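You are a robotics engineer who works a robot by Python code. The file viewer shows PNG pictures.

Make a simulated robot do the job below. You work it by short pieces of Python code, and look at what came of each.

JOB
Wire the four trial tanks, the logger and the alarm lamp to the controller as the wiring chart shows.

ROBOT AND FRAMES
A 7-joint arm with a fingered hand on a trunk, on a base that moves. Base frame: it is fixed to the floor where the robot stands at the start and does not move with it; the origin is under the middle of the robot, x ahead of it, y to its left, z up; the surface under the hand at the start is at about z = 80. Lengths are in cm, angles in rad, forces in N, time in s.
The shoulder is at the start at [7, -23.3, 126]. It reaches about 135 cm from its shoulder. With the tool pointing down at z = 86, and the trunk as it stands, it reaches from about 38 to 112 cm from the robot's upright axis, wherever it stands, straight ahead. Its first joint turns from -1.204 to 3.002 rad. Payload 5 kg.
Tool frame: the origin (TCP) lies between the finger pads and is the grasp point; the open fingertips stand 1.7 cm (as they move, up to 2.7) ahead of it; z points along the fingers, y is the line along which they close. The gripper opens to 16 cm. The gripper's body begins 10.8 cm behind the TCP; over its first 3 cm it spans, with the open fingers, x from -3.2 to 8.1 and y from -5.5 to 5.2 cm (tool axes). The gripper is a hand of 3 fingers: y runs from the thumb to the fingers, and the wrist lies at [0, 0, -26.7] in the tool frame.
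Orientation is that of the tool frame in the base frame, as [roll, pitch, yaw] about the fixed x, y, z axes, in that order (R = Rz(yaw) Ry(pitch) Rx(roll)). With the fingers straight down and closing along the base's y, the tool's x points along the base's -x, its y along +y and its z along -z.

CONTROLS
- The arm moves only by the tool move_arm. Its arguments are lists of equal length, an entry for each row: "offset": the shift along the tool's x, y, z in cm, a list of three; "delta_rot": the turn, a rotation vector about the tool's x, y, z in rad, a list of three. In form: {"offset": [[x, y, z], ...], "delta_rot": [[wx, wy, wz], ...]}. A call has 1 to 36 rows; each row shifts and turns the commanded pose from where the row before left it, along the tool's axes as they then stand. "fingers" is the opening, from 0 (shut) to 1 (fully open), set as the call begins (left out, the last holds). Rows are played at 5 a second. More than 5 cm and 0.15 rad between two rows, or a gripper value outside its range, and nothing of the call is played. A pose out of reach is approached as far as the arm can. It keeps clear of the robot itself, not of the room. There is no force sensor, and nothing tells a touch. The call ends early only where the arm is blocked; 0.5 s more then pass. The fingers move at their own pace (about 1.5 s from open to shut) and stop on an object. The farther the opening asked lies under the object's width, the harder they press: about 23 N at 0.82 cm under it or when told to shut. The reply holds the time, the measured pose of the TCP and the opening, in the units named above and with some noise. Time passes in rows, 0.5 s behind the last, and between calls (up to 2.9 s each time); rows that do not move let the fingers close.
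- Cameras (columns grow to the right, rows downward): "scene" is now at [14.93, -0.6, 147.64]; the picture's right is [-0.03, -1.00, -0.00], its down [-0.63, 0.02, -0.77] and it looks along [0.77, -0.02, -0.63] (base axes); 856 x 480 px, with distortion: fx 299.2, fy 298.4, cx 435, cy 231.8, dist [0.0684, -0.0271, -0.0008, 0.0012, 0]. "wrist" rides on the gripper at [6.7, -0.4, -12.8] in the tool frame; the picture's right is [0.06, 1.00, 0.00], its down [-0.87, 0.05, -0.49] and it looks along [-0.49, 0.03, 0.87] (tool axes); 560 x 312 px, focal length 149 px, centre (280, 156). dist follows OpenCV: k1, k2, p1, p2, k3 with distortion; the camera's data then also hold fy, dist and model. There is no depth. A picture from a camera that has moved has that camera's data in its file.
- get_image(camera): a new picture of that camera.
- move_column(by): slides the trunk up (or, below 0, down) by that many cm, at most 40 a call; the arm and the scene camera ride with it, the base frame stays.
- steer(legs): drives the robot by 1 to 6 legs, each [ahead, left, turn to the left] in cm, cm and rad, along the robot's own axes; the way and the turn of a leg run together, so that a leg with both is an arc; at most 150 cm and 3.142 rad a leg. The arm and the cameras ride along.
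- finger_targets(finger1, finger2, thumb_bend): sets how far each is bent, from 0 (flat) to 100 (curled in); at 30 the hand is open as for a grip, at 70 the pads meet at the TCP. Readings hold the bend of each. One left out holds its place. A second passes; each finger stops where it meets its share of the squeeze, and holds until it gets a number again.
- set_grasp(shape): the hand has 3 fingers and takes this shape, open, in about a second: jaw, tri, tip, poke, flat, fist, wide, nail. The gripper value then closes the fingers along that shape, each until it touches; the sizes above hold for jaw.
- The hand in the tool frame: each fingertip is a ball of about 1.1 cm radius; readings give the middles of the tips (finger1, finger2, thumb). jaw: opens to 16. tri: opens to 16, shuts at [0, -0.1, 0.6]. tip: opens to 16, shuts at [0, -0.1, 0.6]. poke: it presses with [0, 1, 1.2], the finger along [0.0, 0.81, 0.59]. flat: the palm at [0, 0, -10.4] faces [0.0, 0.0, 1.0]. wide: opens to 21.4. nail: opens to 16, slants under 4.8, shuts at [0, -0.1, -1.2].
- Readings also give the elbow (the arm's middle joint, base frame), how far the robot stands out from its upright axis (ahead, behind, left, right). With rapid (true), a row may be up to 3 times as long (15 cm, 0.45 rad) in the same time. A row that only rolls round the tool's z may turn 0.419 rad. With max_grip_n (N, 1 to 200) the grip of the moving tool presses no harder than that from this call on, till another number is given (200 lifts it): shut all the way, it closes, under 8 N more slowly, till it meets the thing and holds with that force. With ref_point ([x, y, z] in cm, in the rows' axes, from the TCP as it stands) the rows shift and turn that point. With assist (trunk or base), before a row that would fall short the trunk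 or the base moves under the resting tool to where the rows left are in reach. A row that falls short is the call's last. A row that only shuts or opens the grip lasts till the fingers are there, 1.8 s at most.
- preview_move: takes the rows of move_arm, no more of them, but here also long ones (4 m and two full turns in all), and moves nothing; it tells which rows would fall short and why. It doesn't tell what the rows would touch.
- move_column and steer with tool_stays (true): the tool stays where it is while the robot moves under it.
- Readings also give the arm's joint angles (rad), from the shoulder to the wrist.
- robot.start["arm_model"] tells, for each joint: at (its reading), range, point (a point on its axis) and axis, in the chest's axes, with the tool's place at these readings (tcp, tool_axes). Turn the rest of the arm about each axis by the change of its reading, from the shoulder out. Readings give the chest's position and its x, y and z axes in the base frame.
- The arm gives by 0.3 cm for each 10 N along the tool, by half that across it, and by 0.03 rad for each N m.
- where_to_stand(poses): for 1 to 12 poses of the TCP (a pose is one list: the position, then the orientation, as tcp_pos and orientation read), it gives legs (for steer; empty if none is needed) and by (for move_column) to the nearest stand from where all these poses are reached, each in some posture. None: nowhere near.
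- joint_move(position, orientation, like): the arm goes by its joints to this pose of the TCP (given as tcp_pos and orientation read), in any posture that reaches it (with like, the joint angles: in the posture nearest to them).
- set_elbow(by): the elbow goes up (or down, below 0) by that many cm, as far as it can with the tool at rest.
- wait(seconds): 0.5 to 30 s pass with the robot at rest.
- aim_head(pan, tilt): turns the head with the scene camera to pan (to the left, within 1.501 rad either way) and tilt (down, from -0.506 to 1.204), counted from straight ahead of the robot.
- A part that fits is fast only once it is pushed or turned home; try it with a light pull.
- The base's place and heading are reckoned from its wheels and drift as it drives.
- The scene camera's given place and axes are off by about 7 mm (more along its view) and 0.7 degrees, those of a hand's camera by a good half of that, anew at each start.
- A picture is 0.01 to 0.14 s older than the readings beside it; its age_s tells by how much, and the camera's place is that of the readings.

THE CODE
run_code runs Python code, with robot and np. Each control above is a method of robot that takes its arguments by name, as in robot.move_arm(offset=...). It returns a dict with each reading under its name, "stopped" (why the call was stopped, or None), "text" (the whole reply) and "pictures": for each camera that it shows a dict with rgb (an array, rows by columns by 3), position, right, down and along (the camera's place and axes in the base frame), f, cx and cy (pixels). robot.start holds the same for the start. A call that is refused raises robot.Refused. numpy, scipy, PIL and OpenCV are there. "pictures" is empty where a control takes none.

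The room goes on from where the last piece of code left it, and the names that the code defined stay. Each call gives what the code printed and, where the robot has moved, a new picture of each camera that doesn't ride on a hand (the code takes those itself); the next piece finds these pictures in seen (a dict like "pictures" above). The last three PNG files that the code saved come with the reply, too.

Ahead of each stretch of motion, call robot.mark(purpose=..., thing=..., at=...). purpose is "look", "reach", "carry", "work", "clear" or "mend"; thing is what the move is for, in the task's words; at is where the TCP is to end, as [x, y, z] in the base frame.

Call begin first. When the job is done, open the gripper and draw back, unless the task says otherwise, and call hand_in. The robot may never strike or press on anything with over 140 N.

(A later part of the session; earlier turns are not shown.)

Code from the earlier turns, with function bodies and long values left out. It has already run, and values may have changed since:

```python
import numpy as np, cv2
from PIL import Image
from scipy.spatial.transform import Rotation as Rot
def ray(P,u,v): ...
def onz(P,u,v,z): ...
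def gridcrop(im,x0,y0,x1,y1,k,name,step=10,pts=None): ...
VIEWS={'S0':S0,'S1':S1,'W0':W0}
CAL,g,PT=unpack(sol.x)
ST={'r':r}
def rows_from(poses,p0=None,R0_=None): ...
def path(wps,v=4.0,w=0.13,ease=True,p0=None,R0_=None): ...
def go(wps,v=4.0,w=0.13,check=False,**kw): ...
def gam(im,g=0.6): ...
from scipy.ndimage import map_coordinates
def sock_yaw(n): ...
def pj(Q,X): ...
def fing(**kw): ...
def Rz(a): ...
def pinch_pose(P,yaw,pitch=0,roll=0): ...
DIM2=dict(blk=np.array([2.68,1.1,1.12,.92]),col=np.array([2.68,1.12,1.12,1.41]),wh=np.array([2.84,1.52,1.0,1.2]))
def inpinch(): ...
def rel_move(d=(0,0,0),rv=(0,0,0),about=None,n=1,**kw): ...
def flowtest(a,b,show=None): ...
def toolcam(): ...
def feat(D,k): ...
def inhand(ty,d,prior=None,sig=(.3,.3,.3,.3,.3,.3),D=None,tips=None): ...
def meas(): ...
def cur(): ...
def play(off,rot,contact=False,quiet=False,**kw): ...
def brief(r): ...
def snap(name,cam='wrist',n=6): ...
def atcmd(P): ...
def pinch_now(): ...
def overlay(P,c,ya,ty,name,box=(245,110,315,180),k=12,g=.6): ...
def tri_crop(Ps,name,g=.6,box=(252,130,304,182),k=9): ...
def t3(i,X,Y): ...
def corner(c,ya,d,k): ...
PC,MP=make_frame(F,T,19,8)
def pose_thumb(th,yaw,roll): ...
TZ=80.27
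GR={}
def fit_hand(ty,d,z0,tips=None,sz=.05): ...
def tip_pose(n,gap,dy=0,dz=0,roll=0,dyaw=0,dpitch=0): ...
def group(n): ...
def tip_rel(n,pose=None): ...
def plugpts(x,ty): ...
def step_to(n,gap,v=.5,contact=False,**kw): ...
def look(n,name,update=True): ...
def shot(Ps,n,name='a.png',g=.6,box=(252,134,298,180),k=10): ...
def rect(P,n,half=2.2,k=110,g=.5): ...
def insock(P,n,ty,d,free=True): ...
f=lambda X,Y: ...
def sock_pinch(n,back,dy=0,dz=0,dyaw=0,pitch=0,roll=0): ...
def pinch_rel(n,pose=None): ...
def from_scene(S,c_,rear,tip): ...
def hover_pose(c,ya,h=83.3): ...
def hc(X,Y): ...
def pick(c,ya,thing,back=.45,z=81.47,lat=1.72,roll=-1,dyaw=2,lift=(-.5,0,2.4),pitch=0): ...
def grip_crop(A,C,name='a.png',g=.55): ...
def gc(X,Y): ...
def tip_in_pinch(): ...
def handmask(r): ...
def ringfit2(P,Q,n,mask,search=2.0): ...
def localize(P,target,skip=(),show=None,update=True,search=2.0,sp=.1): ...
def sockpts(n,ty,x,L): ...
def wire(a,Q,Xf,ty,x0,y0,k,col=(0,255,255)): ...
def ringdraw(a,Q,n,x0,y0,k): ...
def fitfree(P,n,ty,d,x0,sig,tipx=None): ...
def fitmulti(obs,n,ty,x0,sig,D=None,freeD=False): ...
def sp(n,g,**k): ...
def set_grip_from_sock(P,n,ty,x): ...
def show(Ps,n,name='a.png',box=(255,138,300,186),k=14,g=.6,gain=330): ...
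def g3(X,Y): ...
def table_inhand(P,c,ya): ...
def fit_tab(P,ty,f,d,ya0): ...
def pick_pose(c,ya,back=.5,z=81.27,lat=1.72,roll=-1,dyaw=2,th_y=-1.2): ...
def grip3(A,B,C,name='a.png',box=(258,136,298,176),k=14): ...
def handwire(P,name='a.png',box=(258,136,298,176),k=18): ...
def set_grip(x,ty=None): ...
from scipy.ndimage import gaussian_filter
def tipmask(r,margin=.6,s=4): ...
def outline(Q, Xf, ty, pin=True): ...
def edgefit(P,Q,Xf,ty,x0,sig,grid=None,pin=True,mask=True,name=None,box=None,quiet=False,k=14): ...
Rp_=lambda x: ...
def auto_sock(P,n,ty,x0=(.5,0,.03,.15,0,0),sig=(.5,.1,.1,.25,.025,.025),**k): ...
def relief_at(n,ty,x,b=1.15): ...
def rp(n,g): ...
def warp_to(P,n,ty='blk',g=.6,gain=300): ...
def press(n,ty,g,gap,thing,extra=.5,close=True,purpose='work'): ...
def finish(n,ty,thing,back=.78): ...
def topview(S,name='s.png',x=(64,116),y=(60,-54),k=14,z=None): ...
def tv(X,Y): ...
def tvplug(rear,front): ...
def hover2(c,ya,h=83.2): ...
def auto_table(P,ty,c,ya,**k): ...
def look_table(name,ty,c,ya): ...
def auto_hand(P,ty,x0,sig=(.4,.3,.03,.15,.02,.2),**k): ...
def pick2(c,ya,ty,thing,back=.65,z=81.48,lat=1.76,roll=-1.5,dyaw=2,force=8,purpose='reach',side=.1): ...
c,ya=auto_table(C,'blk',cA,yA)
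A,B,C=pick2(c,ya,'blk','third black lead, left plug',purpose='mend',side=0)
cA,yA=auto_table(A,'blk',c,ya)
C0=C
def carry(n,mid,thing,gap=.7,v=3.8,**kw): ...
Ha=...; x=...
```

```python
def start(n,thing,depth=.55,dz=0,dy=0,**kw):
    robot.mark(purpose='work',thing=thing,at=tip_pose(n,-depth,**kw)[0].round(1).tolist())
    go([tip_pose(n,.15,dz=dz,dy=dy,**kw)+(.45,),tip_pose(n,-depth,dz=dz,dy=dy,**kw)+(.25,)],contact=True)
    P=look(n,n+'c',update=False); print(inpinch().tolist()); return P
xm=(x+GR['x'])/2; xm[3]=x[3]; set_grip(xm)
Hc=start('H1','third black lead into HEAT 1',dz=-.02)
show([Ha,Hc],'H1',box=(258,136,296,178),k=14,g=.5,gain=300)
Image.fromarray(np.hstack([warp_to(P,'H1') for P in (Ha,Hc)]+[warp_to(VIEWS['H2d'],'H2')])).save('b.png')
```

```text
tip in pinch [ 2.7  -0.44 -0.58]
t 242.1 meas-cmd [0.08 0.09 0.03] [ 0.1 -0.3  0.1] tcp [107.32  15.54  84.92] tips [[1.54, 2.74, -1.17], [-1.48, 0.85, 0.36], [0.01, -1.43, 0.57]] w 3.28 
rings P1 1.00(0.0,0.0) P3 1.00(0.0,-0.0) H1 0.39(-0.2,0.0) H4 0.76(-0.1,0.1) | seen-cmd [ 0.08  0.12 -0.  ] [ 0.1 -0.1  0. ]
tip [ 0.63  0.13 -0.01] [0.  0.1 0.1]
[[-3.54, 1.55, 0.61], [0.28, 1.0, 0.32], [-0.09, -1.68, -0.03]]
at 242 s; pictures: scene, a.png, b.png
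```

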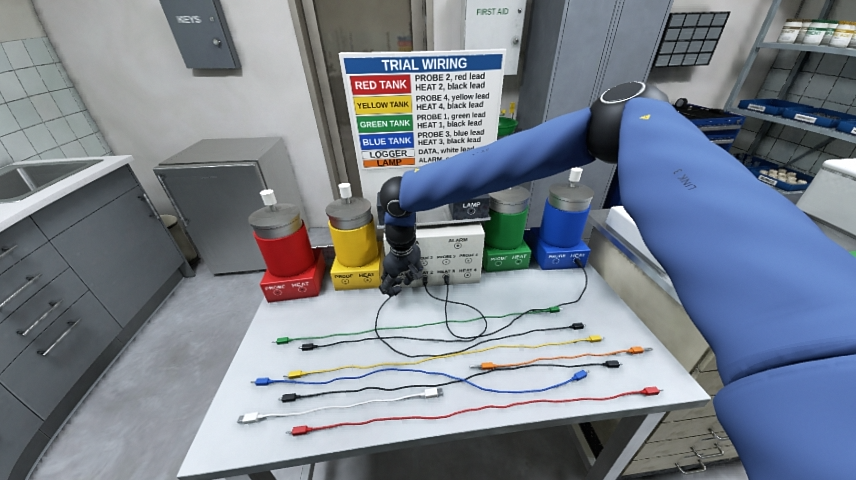

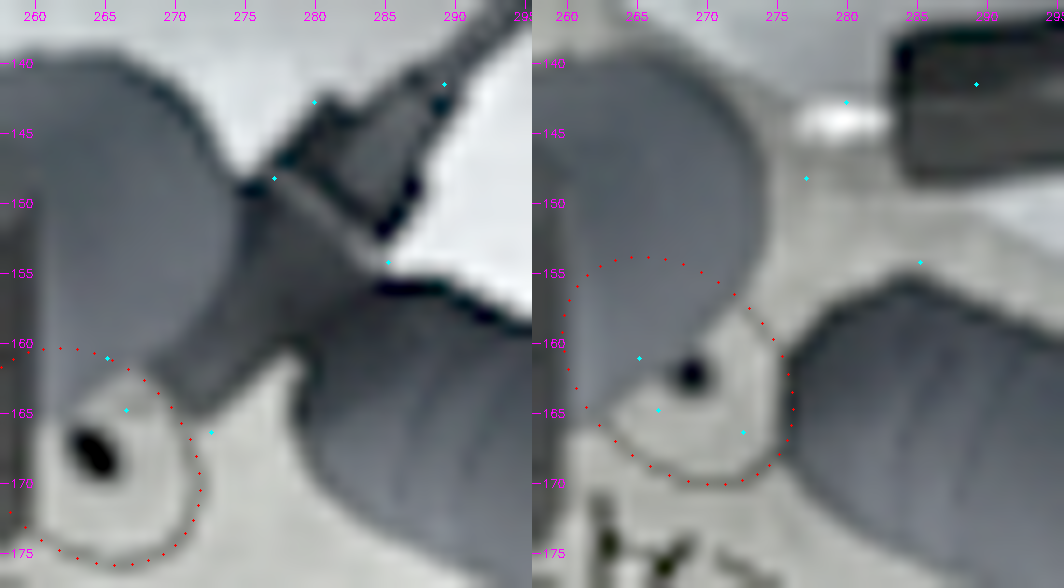

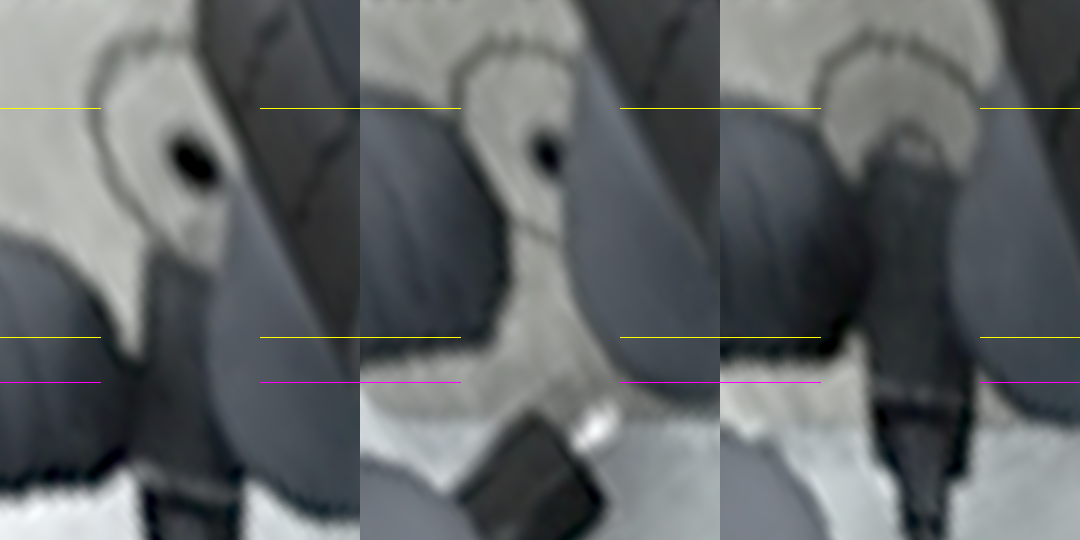

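```python
Hd=snap('H1d',n=8); localize(Hd,'H1',update=True); Q=Hd['Q']
Image.fromarray(cv2.resize(Hd['rgb'],None,fx=2.5,fy=2.5,interpolation=cv2.INTER_CUBIC)).save('w.png')
print([onz(Q,u,v,TZ+.5).round(2).tolist() for u,v in [(276.5,144),(283,144),(296,143)]])
gridcrop(gam(Hd['rgb'],.6),265,110,345,165,12,'a.png',step=10)
Ps=snap('s','scene',8); topview(Ps);
```

```text
rings P1 1.00(0.0,0.0) P3 1.00(0.0,-0.0) H1 0.39(-0.2,0.0) H4 0.76(-0.1,0.1) | seen-cmd [0.08 0.12 0.  ] [ 0.1 -0.1  0. ]
[[110.0, 16.18, 80.77], [109.48, 16.86, 80.77], [108.33, 18.1, 80.77]]
at 242 s; pictures: w.png, a.png, s.png
```

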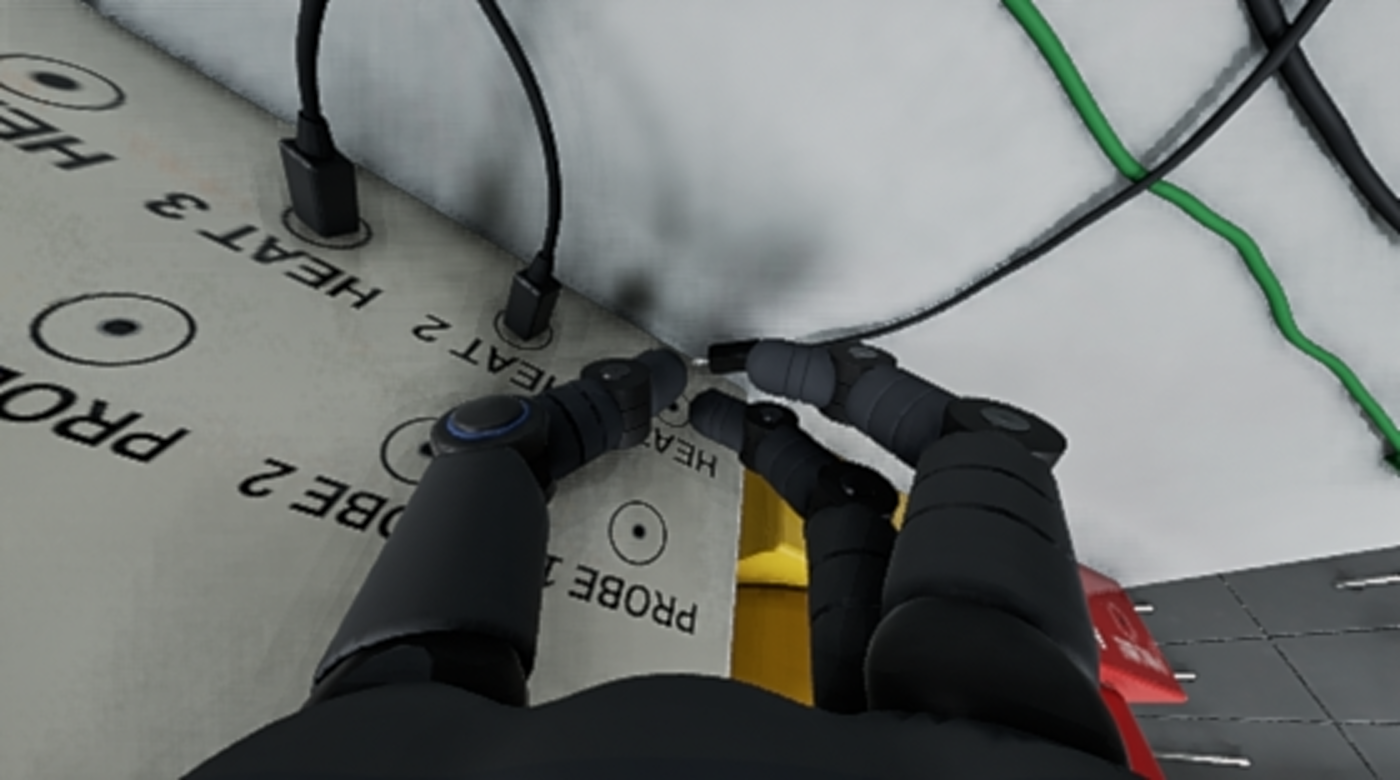

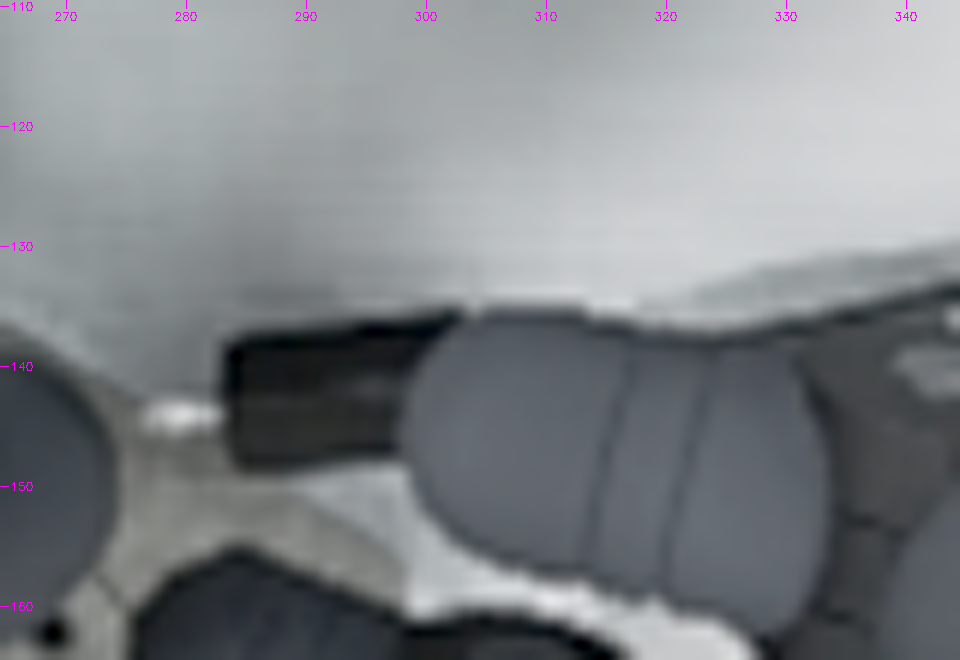

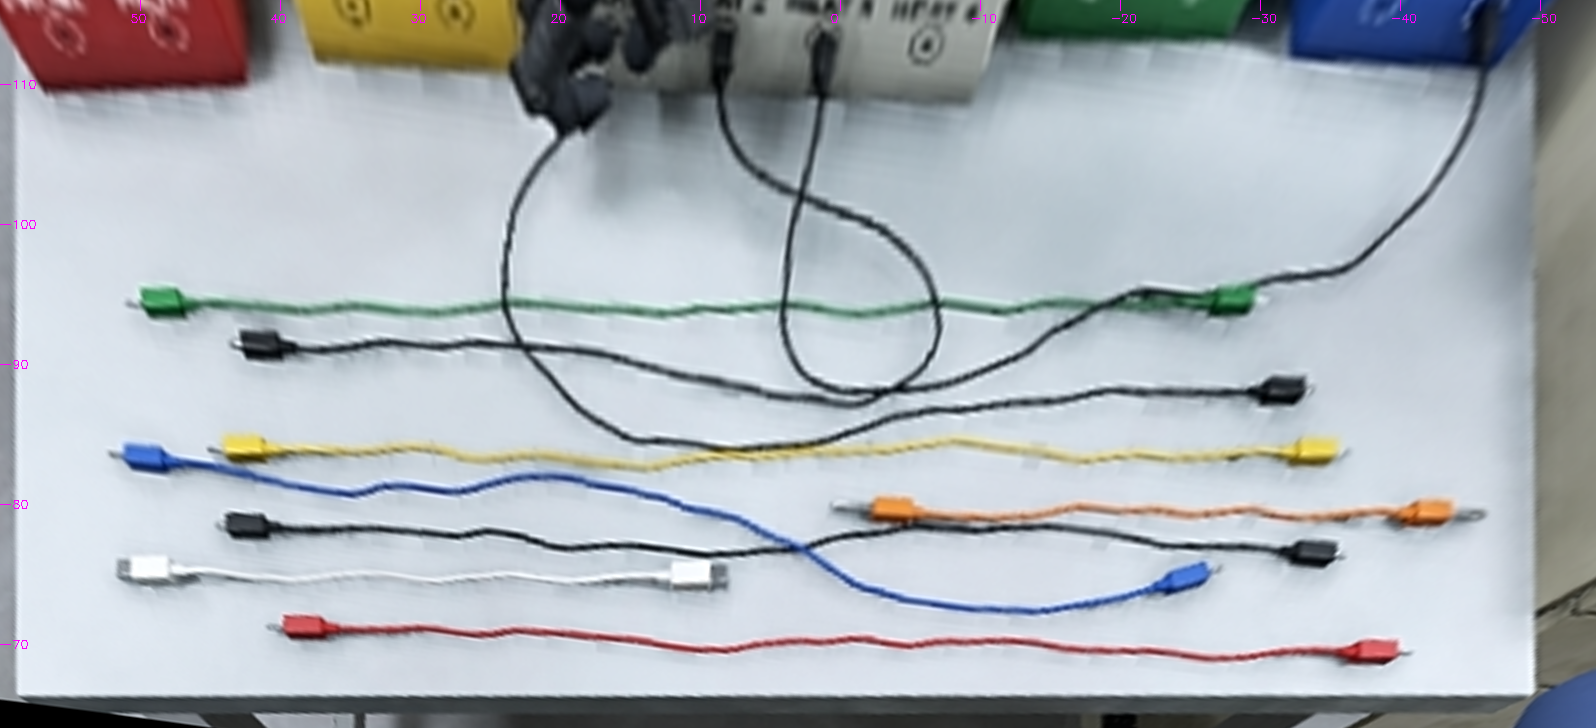

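```python
c0=np.array([108.6,17.8,TZ+.5]); ya0=-47.5
def fork_pose(pt,yaw,z,roll=-1.5):
    R=pinch_pose([0,0,0],yaw,0,roll)[1]; th=np.array(pt,float)-1.93*Rz(yaw)[:,1]; th[2]=z; return th-R@np.array([.02,-1.38,.5]),R
pt=c0-.8*Rz(ya0)[:,0]
hp=fork_pose(pt,-22,82.9); robot.mark(purpose='mend',thing='third black lead: dropped left plug',at=hp[0].round(1).tolist())
fing(finger2=65.5,thumb_bend=69.5)
p,R=cur(); go([((p+hp[0])/2+[-.6,0,.3],pinch_pose([0,0,0],-9,0,-1)[1]),hp],v=1.3,w=.11)
Wh=snap('Wh5',n=8); localize(Wh,'H1',update=True); Wh['cmd']=cur()
c,ya=auto_table(Wh,'blk',c0,ya0)
Image.fromarray(np.hstack([Wh['fitim'],cv2.resize(Wh['rgb'][0:235,140:420],None,fx=2.5,fy=2.5,interpolation=cv2.INTER_CUBIC)[:588]])).save('a.png')
```

```text
t 243.2 bend [66.0, 65.0, 68.0] tips [[1.54, 2.74, -1.17], [-1.49, 2.05, 0.59], [0.01, -1.43, 0.57]] d 3.79 
t 245.5 meas-cmd [ 0.03 -0.02  0.11] [-0.2 -0.1  0.3] tcp [107.22  18.03  83.21] tips [[1.54, 2.74, -1.17], [-1.49, 2.05, 0.59], [0.01, -1.43, 0.57]] w 3.29 
rings P1 0.64(0.1,0.1) P3 1.00(0.0,-0.1) H1 0.42(-0.0,0.0) H4 0.99(-0.1,0.1) | seen-cmd [0.04 0.1  0.05] [-0.1 -0.   0. ]
edges 51/75 rms 0.39 plug [108.35  17.97] yaw -44.0 sd [0.038 0.036 0.014]
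at 246 s; pictures: scene, a.png
```

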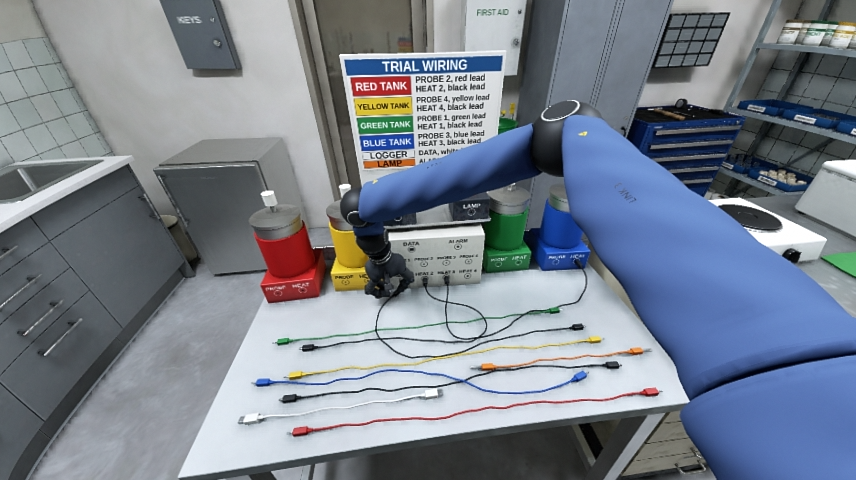

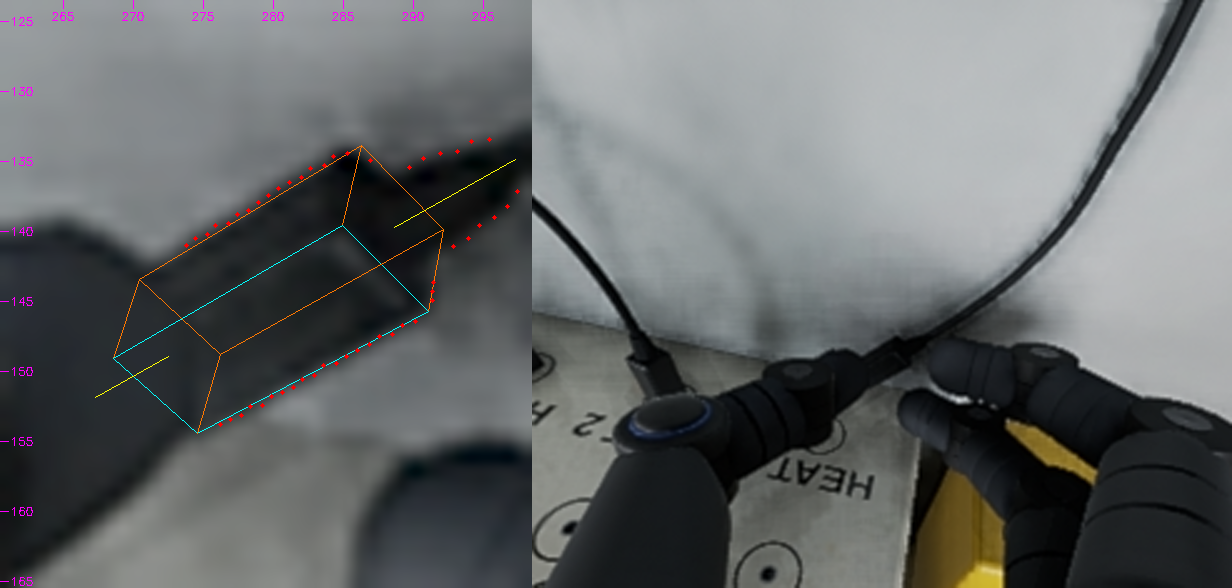

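```python
c=np.array([108.45,17.88,TZ+.5]); ya=-45; tip=c+2.2*Rz(ya)[:,0]
cv_=tip-2.2*Rz(-22)[:,0]; cv_[0]-=.1
f0=fork_pose(c-.85*Rz(ya)[:,0],-22,81.6); tg=pick_pose(cv_,-22,th_y=-1.38,back=.6,z=81.5,lat=2.15,roll=-1.5,dyaw=2)
robot.mark(purpose='mend',thing='third black lead: swing the dropped plug square',at=tg[0].round(1).tolist())
go([(f0[0]+[0,0,.3],f0[1]),((f0[0]*.8+tg[0]*.2),f0[1],.35),(tg[0]+[0,0,.06],tg[1],.5)],v=.7,contact=True,max_grip_n=8)
A=snap('g0',n=8); localize(A,'H1',update=False); print(inpinch().tolist())
cA,yA=auto_table(A,'blk',cv_,-22); table_inhand(A,cA,yA)
Image.fromarray(np.hstack([A['fitim'],cv2.resize(A['rgb'][0:235,140:420],None,fx=2.5,fy=2.5,interpolation=cv2.INTER_CUBIC)[:588]])).save('a.png')
```

```text
t 247.4 meas-cmd [-0.02 -0.13  0.09] [ 0.5 -0.2  0.1] tcp [106.32  16.81  81.83] tips [[1.54, 2.74, -1.17], [-1.49, 2.05, 0.59], [0.01, -1.43, 0.57]] w 3.29 
rings P1 0.72(0.0,-0.1) P3 1.00(-0.0,-0.1) H1 1.00(0.0,0.1) H4 1.00(0.0,0.0) | seen-cmd [ 0.06 -0.07 -0.06] [ 0.3 -0.1 -0.1]
[[-3.54, 1.55, 0.61], [-0.08, 2.11, -0.05], [-0.09, -1.68, -0.03]]
edges 47/72 rms 0.32 plug [107.87  16.67] yaw -32.6 sd [0.032 0.024 0.015]
on table, in pinch frame [ 0.7   0.06 -0.72] [-12.6   0.3   1.5]
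at 247 s; pictures: scene, a.png
```

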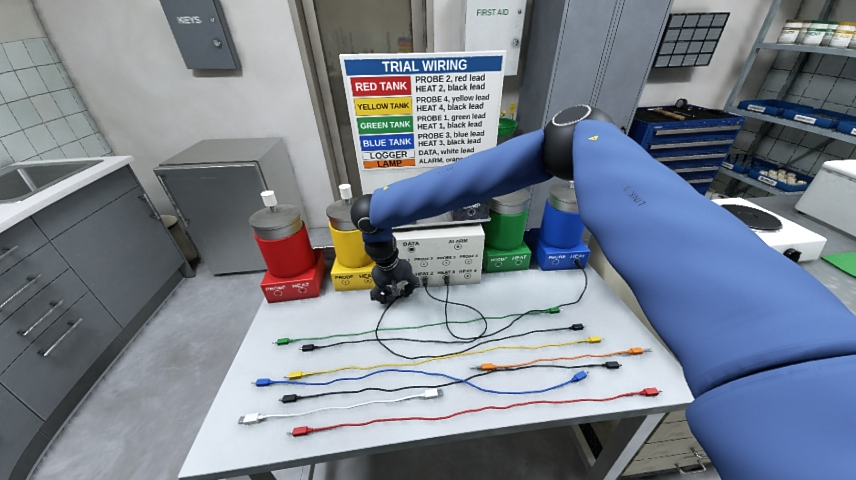

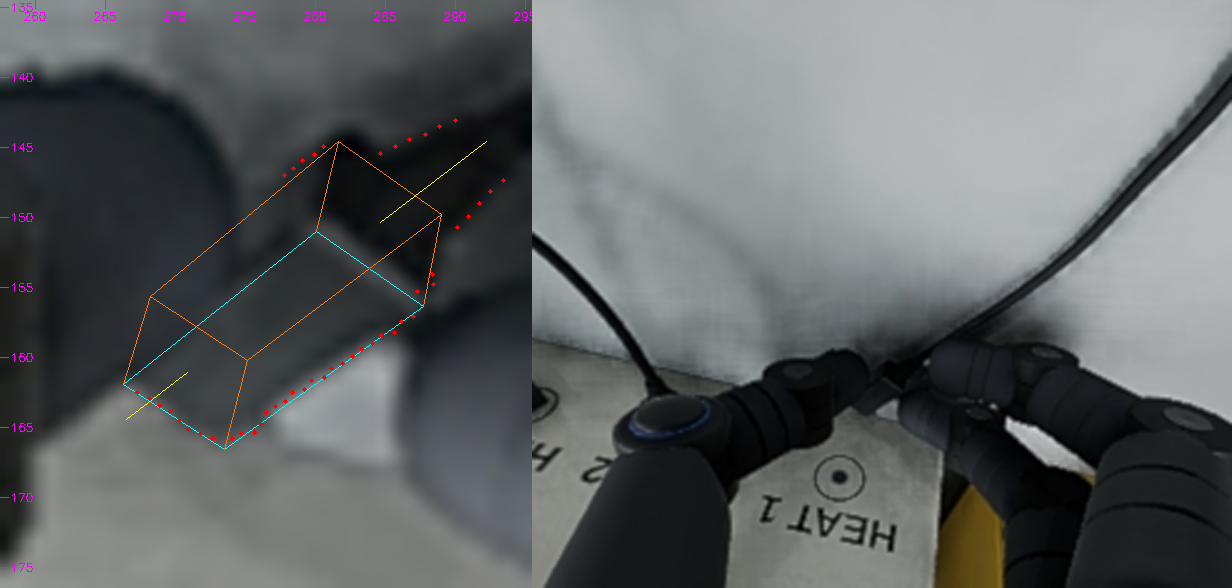

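```python
fing(finger2=75); B=snap('g1'); dd=np.linalg.norm(np.diff(np.array(ST['r']['fingertips'])[1:],axis=0))
if dd<3.37:
    a=Rz(-15)[:,0]; robot.mark(purpose='carry',thing='third black lead to controller HEAT 1',at=(cur()[0]+[0,0,3.1]-1.2*a).round(1).tolist())
    p,R=cur(); off,rot=rows_from([(p-.4*z*a+[0,0,z],Rz(4.5*z)@R) for z in (.4,1.1,2,2.7,3.1)],p,R); r=play(off,rot); brief(r); C=snap('g2',n=8); localize(C,'H1')
    x=auto_hand(C,'blk',[.6,-.1,-.66,-.1,.02,.2]); Image.fromarray(C['fitim']).save('b.png')
grip3(A,B,C)
```

```text
t 248.7 bend [66.0, 69.0, 70.0] tips [[1.54, 2.74, -1.17], [-1.55, 1.28, 0.38], [0.01, -1.43, 0.57]] d 3.13 
t 250.1 meas-cmd [-0.05 -0.15  0.08] [ 0.2 -0.1  0.2] tcp [105.11  17.08  84.96] tips [[1.54, 2.74, -1.17], [-1.51, 1.43, 0.35], [0.01, -1.43, 0.57]] w 3.27 
t 250.1 bend [66.0, 69.0, 70.0] tips [[1.54, 2.74, -1.17], [-1.51, 1.43, 0.35], [0.01, -1.43, 0.57]] d 3.25 
rings P1 0.74(0.0,0.2) P3 1.00(0.0,-0.2) H1 0.30(-0.0,0.1) H4 1.00(-0.1,0.1) | seen-cmd [-0.01 -0.01  0.02] [-0.  -0.  -0.1]
edges 40/72 rms 0.18 in hand [ 0.78 -0.16 -0.66] [-14.6   1.1  10.1] sd [0.05 0.02 0.03] [0.9 1.1 3.2]
at 250 s; pictures: scene, b.png, a.png
```

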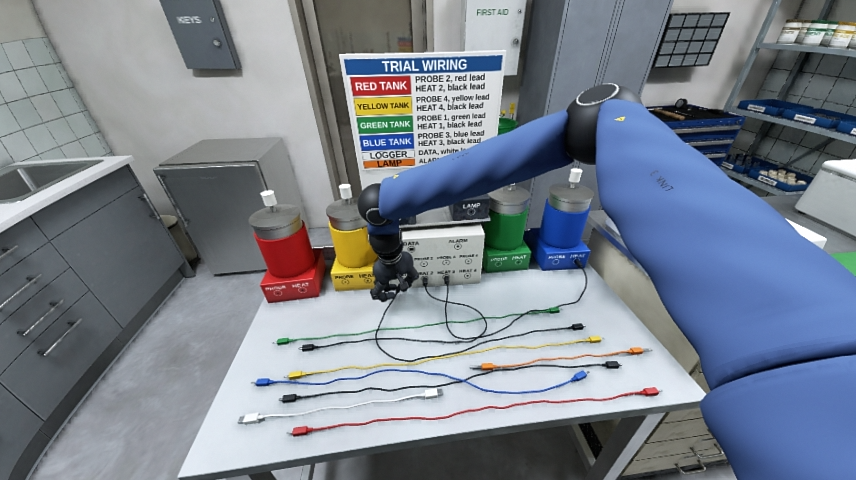

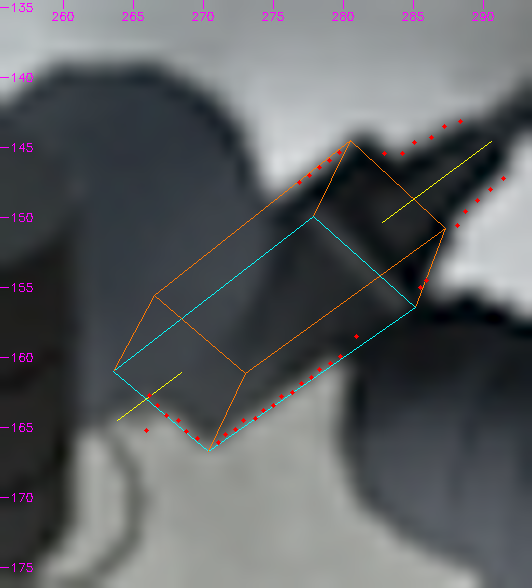

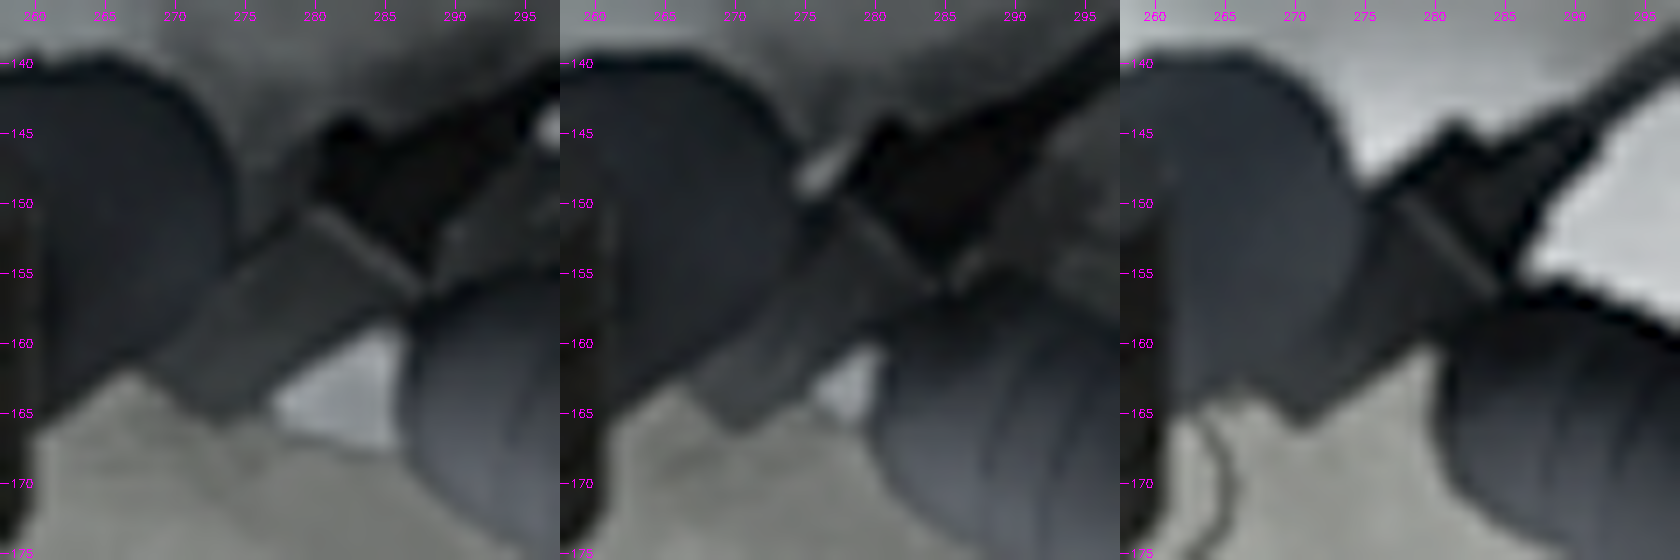

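```python
x=auto_hand(C,'blk',[.7,-.16,-.56,-.25,.005,.18],sig=(.4,.3,.01,.15,.01,.2)); set_grip(x,'blk'); C0=C
ANG=dict(dyaw=-3,dpitch=1.5)
robot.mark(purpose='carry',thing='third black lead to controller HEAT 1',at=tip_pose('H1',.25,**ANG)[0].round(1).tolist())
go([tip_pose('H1',1.0,**ANG),tip_pose('H1',.3,**ANG)+(.6,)],v=1.2,w=.11)
def look2(n,name,update=True,gain=.6):
    P=snap(name,n=8); pose=localize(P,n,update=False); p0,R0_=cur()
    if update: ST['cmd']=(p0+gain*(pose[0]-p0),Rot.from_matrix([R0_,pose[1]]).mean([1-gain,gain]).as_matrix()); ST['var']=[.02**2,.001**2]
    print('tip seen',*tip_rel(n,pose)); return P
def shift(P0,P1):
    # how far the plug's rear has moved in the hand, in pixels
    x=GR['x']; u=plugpts(x,GR['ty']); c_=(u[0]+u[1]+u[6]*1.0)/3; x0,y0=int(c_[0])-6,int(c_[1])-6
    g=lambda P:cv2.resize(np.log(P['rgb'].astype(np.float32).mean(2)+25)[y0-6:y0+19,x0-6:x0+19],None,fx=8,fy=8,interpolation=cv2.INTER_CUBIC)
    r=cv2.matchTemplate(g(P1),g(P0)[48:-48,48:-48],cv2.TM_CCOEFF_NORMED); j=np.unravel_index(r.argmax(),r.shape); d=(np.array(j[::-1])-48)/8
    print('plug shift px',d,'match %.2f'%r.max()); return d
def show2(Ps,n,name='a.png',box=(256,138,296,180),k=13,g=.55,gain=300):
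    ims=[]
    for P in Ps:
        a=gridcrop(np.clip((P['rgb']/255.)**g*gain,0,255).astype(np.uint8),*box,k,None,step=5); f=lambda p:(int(round((p[0]-box[0]+.5)*k)),int(round((p[1]-box[1]+.5)*k)))
        for i,p in enumerate(plugpts(GR['x'],GR['ty'])): cv2.circle(a,f(p),2,(0,255,0) if i==5 else (0,255,255),-1)
        if 'Q' in P: cv2.drawMarker(a,f(pj(P['Q'],PT[n])[0]),(255,0,0),cv2.MARKER_CROSS,9,1)
        ims.append(a)
    Image.fromarray(np.hstack(ims)).save(name)
Ha=look2('H1','H1a'); shift(C0,Ha)
robot.mark(purpose='work',thing='third black lead into HEAT 1',at=tip_pose('H1',-.45,**ANG)[0].round(1).tolist())
step_to('H1',-.13,v=.17,contact=True,**ANG)
Hb=look2('H1','H1b',update=False); shift(Ha,Hb); print(inpinch().tolist())
show2([Ha,Hb],'H1',k=16)
```

```text
edges 38/70 rms 0.19 in hand [ 0.67 -0.19 -0.56] [-14.4   0.2  10.3] sd [0.04 0.02 0.01] [0.8 0.6 3.2]
tip in pinch [ 2.79 -0.74 -0.55]
t 251.3 meas-cmd [ 0.   -0.04 -0.  ] [ 0.2 -0.1  0.3] tcp [106.32  15.6   84.76] tips [[1.54, 2.74, -1.17], [-1.51, 1.43, 0.35], [0.01, -1.43, 0.57]] w 3.27 
rings P1 1.00(0.0,-0.0) P3 1.00(-0.0,-0.0) H1 0.34(-0.0,0.2) H4 0.61(0.0,0.1) | seen-cmd [-0.01 -0.01 -0.07] [ 0.2 -0.1 -0. ]
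tip seen [-0.31 -0.02 -0.07] [-2.9  1.6  0.2]
plug shift px [ 0.125 -0.125] match 0.96
t 252.3 meas-cmd [-0.11 -0.03 -0.03] [ 0.3 -0.   0.4] tcp [106.75  15.59  84.76] tips [[1.54, 2.74, -1.17], [-1.51, 1.43, 0.35], [0.02, -1.18, 0.49]] w 3.17 
rings P1 1.00(-0.0,-0.0) P3 1.00(0.0,-0.0) H1 0.29(0.0,0.2) | seen-cmd [-0.11  0.05 -0.09] [ 0.2  0.1 -0.1]
tip seen [ 0.01  0.04 -0.1 ] [-3.1  1.4  0.2]
plug shift px [ 1.75  -0.625] match 0.94
[[-3.54, 1.55, 0.61], [0.09, 1.55, 0.27], [-0.22, -1.45, 0.01]]
at 252 s; pictures: scene, a.png
```

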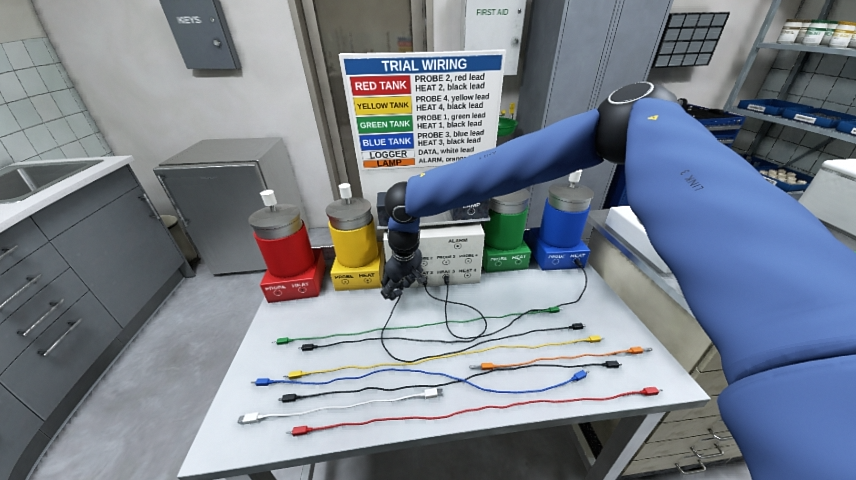

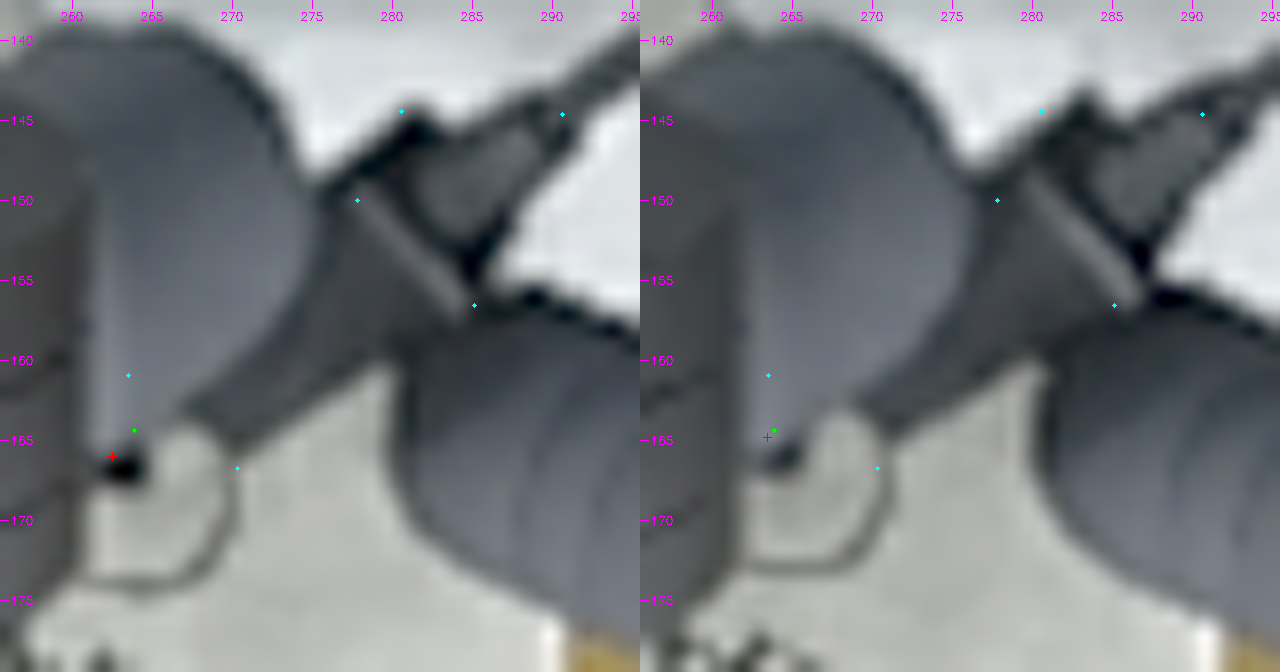

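```python
def onpanel(Q,n,u,v,off=0):
    ya=sock_yaw(n); nx=np.array([np.cos(ya),np.sin(ya),0]); r=ray(Q,u,v); o=np.array(Q['position']); X=o+r*((PT[n]-o)@nx+off)/(r@nx); return (X-PT[n])@Rz(np.degrees(ya))
xb=auto_hand(Hb,'blk',GR['x']+[-.1,.1,0,0,0,0],sig=(.3,.3,.01,.15,.03,.1)); ut=plugpts(xb,'blk')[5]; print('tip px',ut,'on panel',onpanel(Hb['Q'],'H1',*ut).round(2))
ua=plugpts(GR['x'],'blk')[5]; print('before',onpanel(Ha['Q'],'H1',*ua).round(2))
# foot of the panel
def foot(P,n,ys):
    ya=sock_yaw(n); ey=np.array([-np.sin(ya),np.cos(ya),0]); zs=np.arange(79.2,81.4,.02); out=[]
    for y in ys:
        prof=0
        for d_ in np.linspace(-.5,.5,7):
            X=PT[n]+(y+d_)*ey+np.c_[0*zs,0*zs,zs-PT[n][2]]; uv=pj(P['Q'],X); im=P['rgb'].astype(float)
            prof=prof+map_coordinates(np.log(im[...,2]+5)*2-np.log(im[...,0]+5),[uv[:,1],uv[:,0]],order=1)
        g_=np.abs(np.gradient(gaussian_filter(prof,2))); out.append(round(zs[g_.argmax()],2))
    return out
print('foot z',foot(Wh,'H1',[-4,-5,-9,-10,-11]),foot(Hd,'H1',[-3.5,-9,-10,-11,-17,-19]),foot(VIEWS['H2a'],'H2',[-10,-12,-14,-16]),foot(A,'H1',[1.2,1.5]))
Image.fromarray(Hb['fitim']).save('a.png')
```

```text
edges 36/73 rms 0.18 in hand [ 0.41 -0.12 -0.56] [-16.8   0.8   9.8] sd [0.04 0.02 0.01] [1.1 1.5 3.2]
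tip px [264.546 163.233] on panel [-0.    0.08 -0.29]
before [ 0.    0.11 -0.32]
foot z [np.float64(80.24), np.float64(80.22), np.float64(81.08), np.float64(80.28), np.float64(80.72)] [np.float64(80.36), np.float64(80.2), np.float64(80.1), np.float64(80.4), np.float64(79.28), np.float64(80.18)] [np.float64(80.2), np.float64(80.2), np.float64(80.2), np.float64(80.18)] [np.float64(80.2), np.float64(80.2)]
at 252 s; pictures: a.png
```

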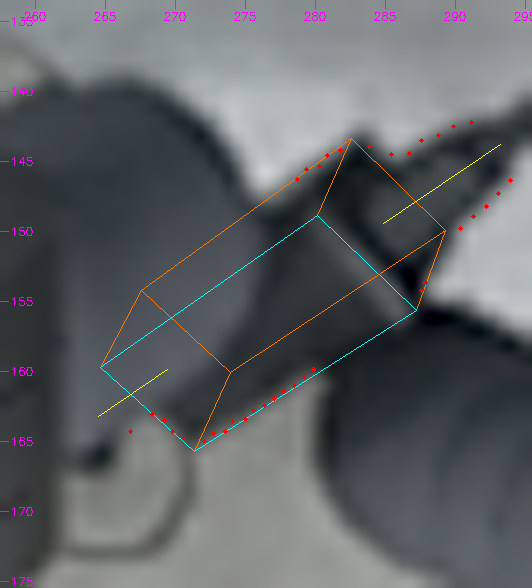

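```python
TZ=80.21
def slide_on_ray(x,ty,dz):
    # move the in-hand plug along the camera ray through its tip, by dz in height
    x=np.array(x,float); D=DIM2[ty]; t=x[:3]+Rot.from_euler('ZYX',[x[3],-x[4],0]).as_matrix()@feat(D,'t'); cam=(toolcam()['position']-PC)@MP; r=t-cam
    x[:3]+=r*dz/r[2]; return x
set_grip(slide_on_ray(GR['x'],'blk',-.23))
robot.mark(purpose='mend',thing='third black lead: raise the pin to the hole of HEAT 1',at=tip_pose('H1',.1,**ANG)[0].round(1).tolist())
print(tip_rel('H1'))
p,R=cur(); go([(p+[-.4,0,.03],R),tip_pose('H1',.12,dz=.06,**ANG)],v=.3,contact=True)
Hc=look2('H1','H1c',update=False); shift(Ha,Hc); print(inpinch().tolist())
xc=auto_hand(Hc,'blk',GR['x'],sig=(.3,.3,.01,.15,.02,.1)); print('ray on panel',onpanel(Hc['Q'],'H1',*plugpts(xc,'blk')[5]).round(2))
show2([Hb,Hc],'H1',k=16)
```

```text
tip in pinch [ 3.08 -0.69 -0.78]
(array([ 0.41,  0.11, -0.22]), array([-3. ,  1.5, -0. ]))
t 253.2 meas-cmd [-0.05 -0.08 -0.08] [ 0.3 -0.1  0.2] tcp [106.21  15.5   85.05] tips [[1.54, 2.74, -1.17], [-1.51, 1.43, 0.35], [0.01, -1.3, 0.55]] w 3.17 
rings P1 1.00(-0.0,-0.0) P3 1.00(0.0,-0.1) H1 0.31(0.1,0.3) H4 0.73(-0.0,0.1) | seen-cmd [-0.02  0.   -0.14] [ 0.3 -0.1  0. ]
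tip seen [-0.14  0.01 -0.08] [-3.   1.6  0.3]
plug shift px [ 1.25  -0.875] match 0.94
[[-3.54, 1.55, 0.61], [0.09, 1.55, 0.27], [-0.14, -1.56, -0.03]]
edges 38/73 rms 0.21 in hand [ 0.68 -0.06 -0.79] [-14.5   0.8   9.8] sd [0.05 0.02 0.01] [1.  1.2 2.9]
ray on panel [ 0.    0.2  -0.41]
at 253 s; pictures: scene, a.png
```

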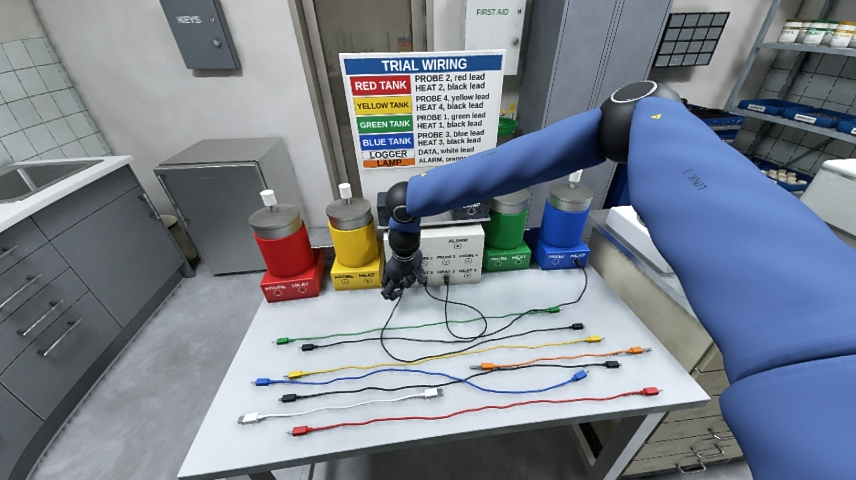

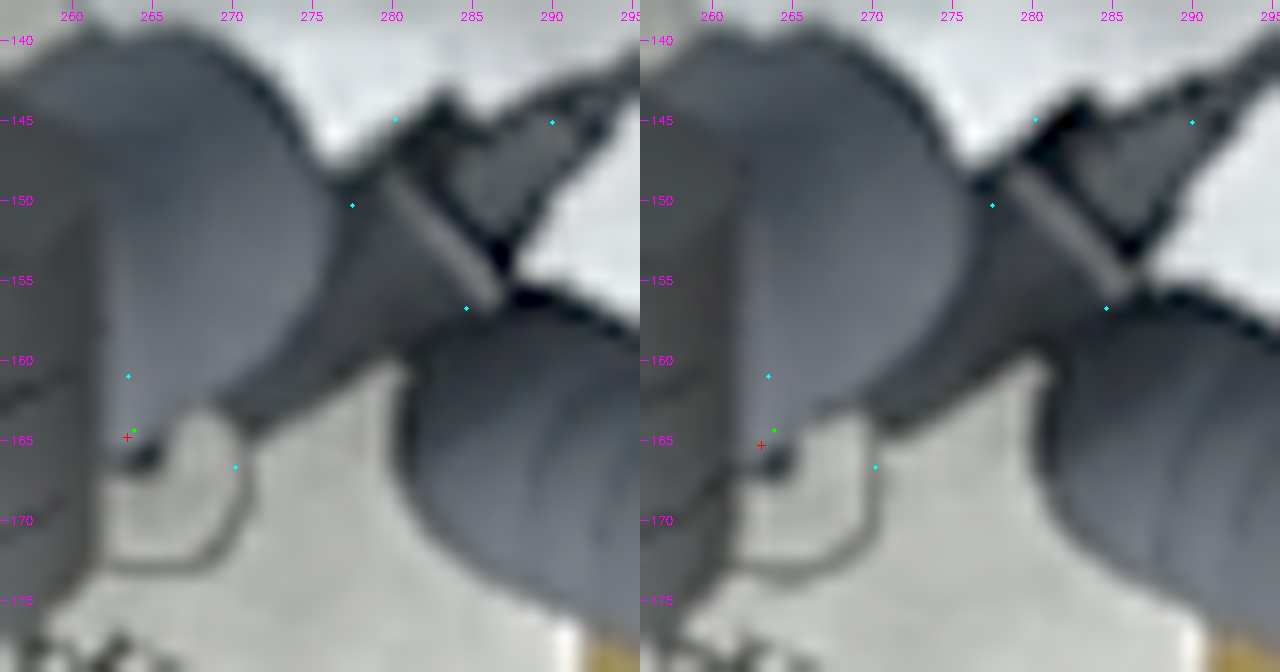

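```python
ST['cmd']=Hc['true']; xc[4]=0; set_grip(xc); print(tip_rel('H1'))
robot.mark(purpose='work',thing='third black lead into HEAT 1',at=tip_pose('H1',-.45,**ANG)[0].round(1).tolist())
go([tip_pose('H1',.2,dz=.03,**ANG),tip_pose('H1',-.15,dz=.03,**ANG)],v=.2,contact=True)
Hd=look2('H1','H1d',update=False); shift(Hc,Hd); print(inpinch().tolist())
xd=auto_hand(Hd,'blk',GR['x'],sig=(.3,.3,.01,.15,.02,.1)); print('ray on panel',onpanel(Hd['Q'],'H1',*plugpts(xd,'blk')[5]).round(2))
show2([Hc,Hd],'H1',k=16)
```

```text
tip in pinch [ 2.81 -0.61 -0.79]
(array([-0.42,  0.03, -0.09]), array([-3.1,  1.3,  0.3]))
t 254.6 meas-cmd [ 0.09 -0.19  0.01] [-0.1 -0.1  0.2] tcp [106.76  15.45  85.02] tips [[1.54, 2.74, -1.17], [-1.42, 0.98, 0.18], [0.02, -1.41, 0.42]] w 3.33 
rings P1 1.00(-0.0,0.1) P3 0.67(0.2,-0.2) H4 0.67(-0.2,0.1) | seen-cmd [ 0.07 -0.07  0.07] [-0.1 -0.1 -0.1]
tip seen [ 0.22 -0.07  0.1 ] [-3.1  1.6 -0.1]
plug shift px [6. 3.] match 0.30
[[-3.54, 1.55, 0.61], [0.12, 1.1, 0.46], [-0.15, -1.66, 0.1]]
edges 18/74 rms 0.33 in hand [ 0.19 -0.35 -0.79] [-19.1  -0.    8.5] sd [0.06 0.05 0.01] [1.8 1.1 4.1]
ray on panel [ 0.   -0.54 -0.1 ]
at 255 s; pictures: scene, a.png
```

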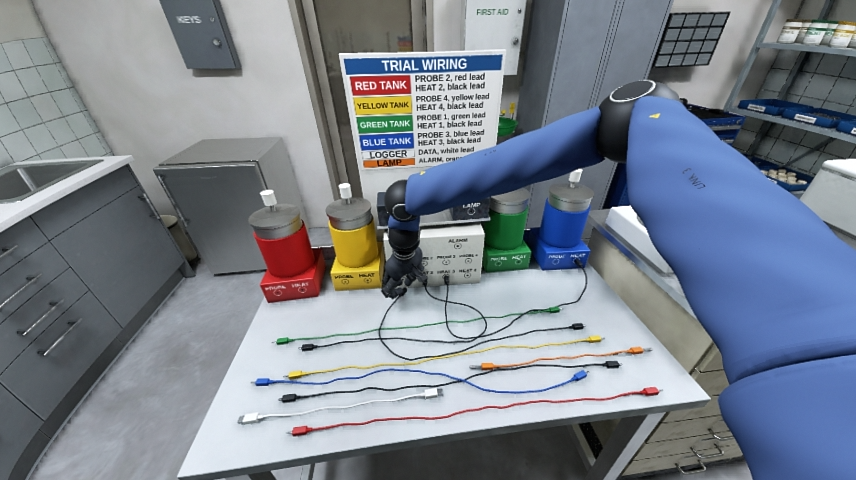

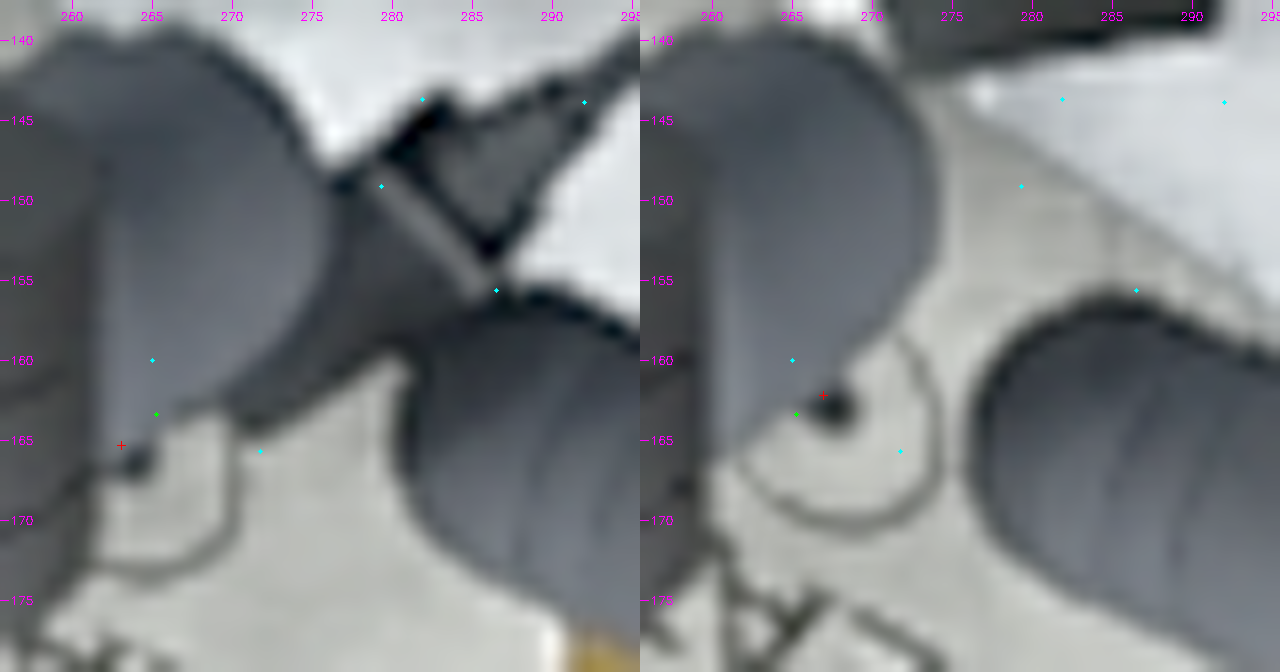

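```python
Q=Hd['Q']; ST['cmd']=((Hd['true'][0]+cur()[0])/2,cur()[1])
print([onz(Q,u,v,TZ+.5).round(2).tolist() for u,v in [(272,138),(292,135)]])
a=gridcrop(gam(Hd['rgb'],.6),250,110,330,165,11,None,step=10)
Image.fromarray(np.hstack([a,cv2.resize(Hd['rgb'][0:242,140:420],None,fx=2.5,fy=2.5,interpolation=cv2.INTER_CUBIC)[:605]])).save('a.png')
```

```text
[[109.4, 15.18, 80.71], [107.26, 16.81, 80.71]]
at 255 s; pictures: a.png
```

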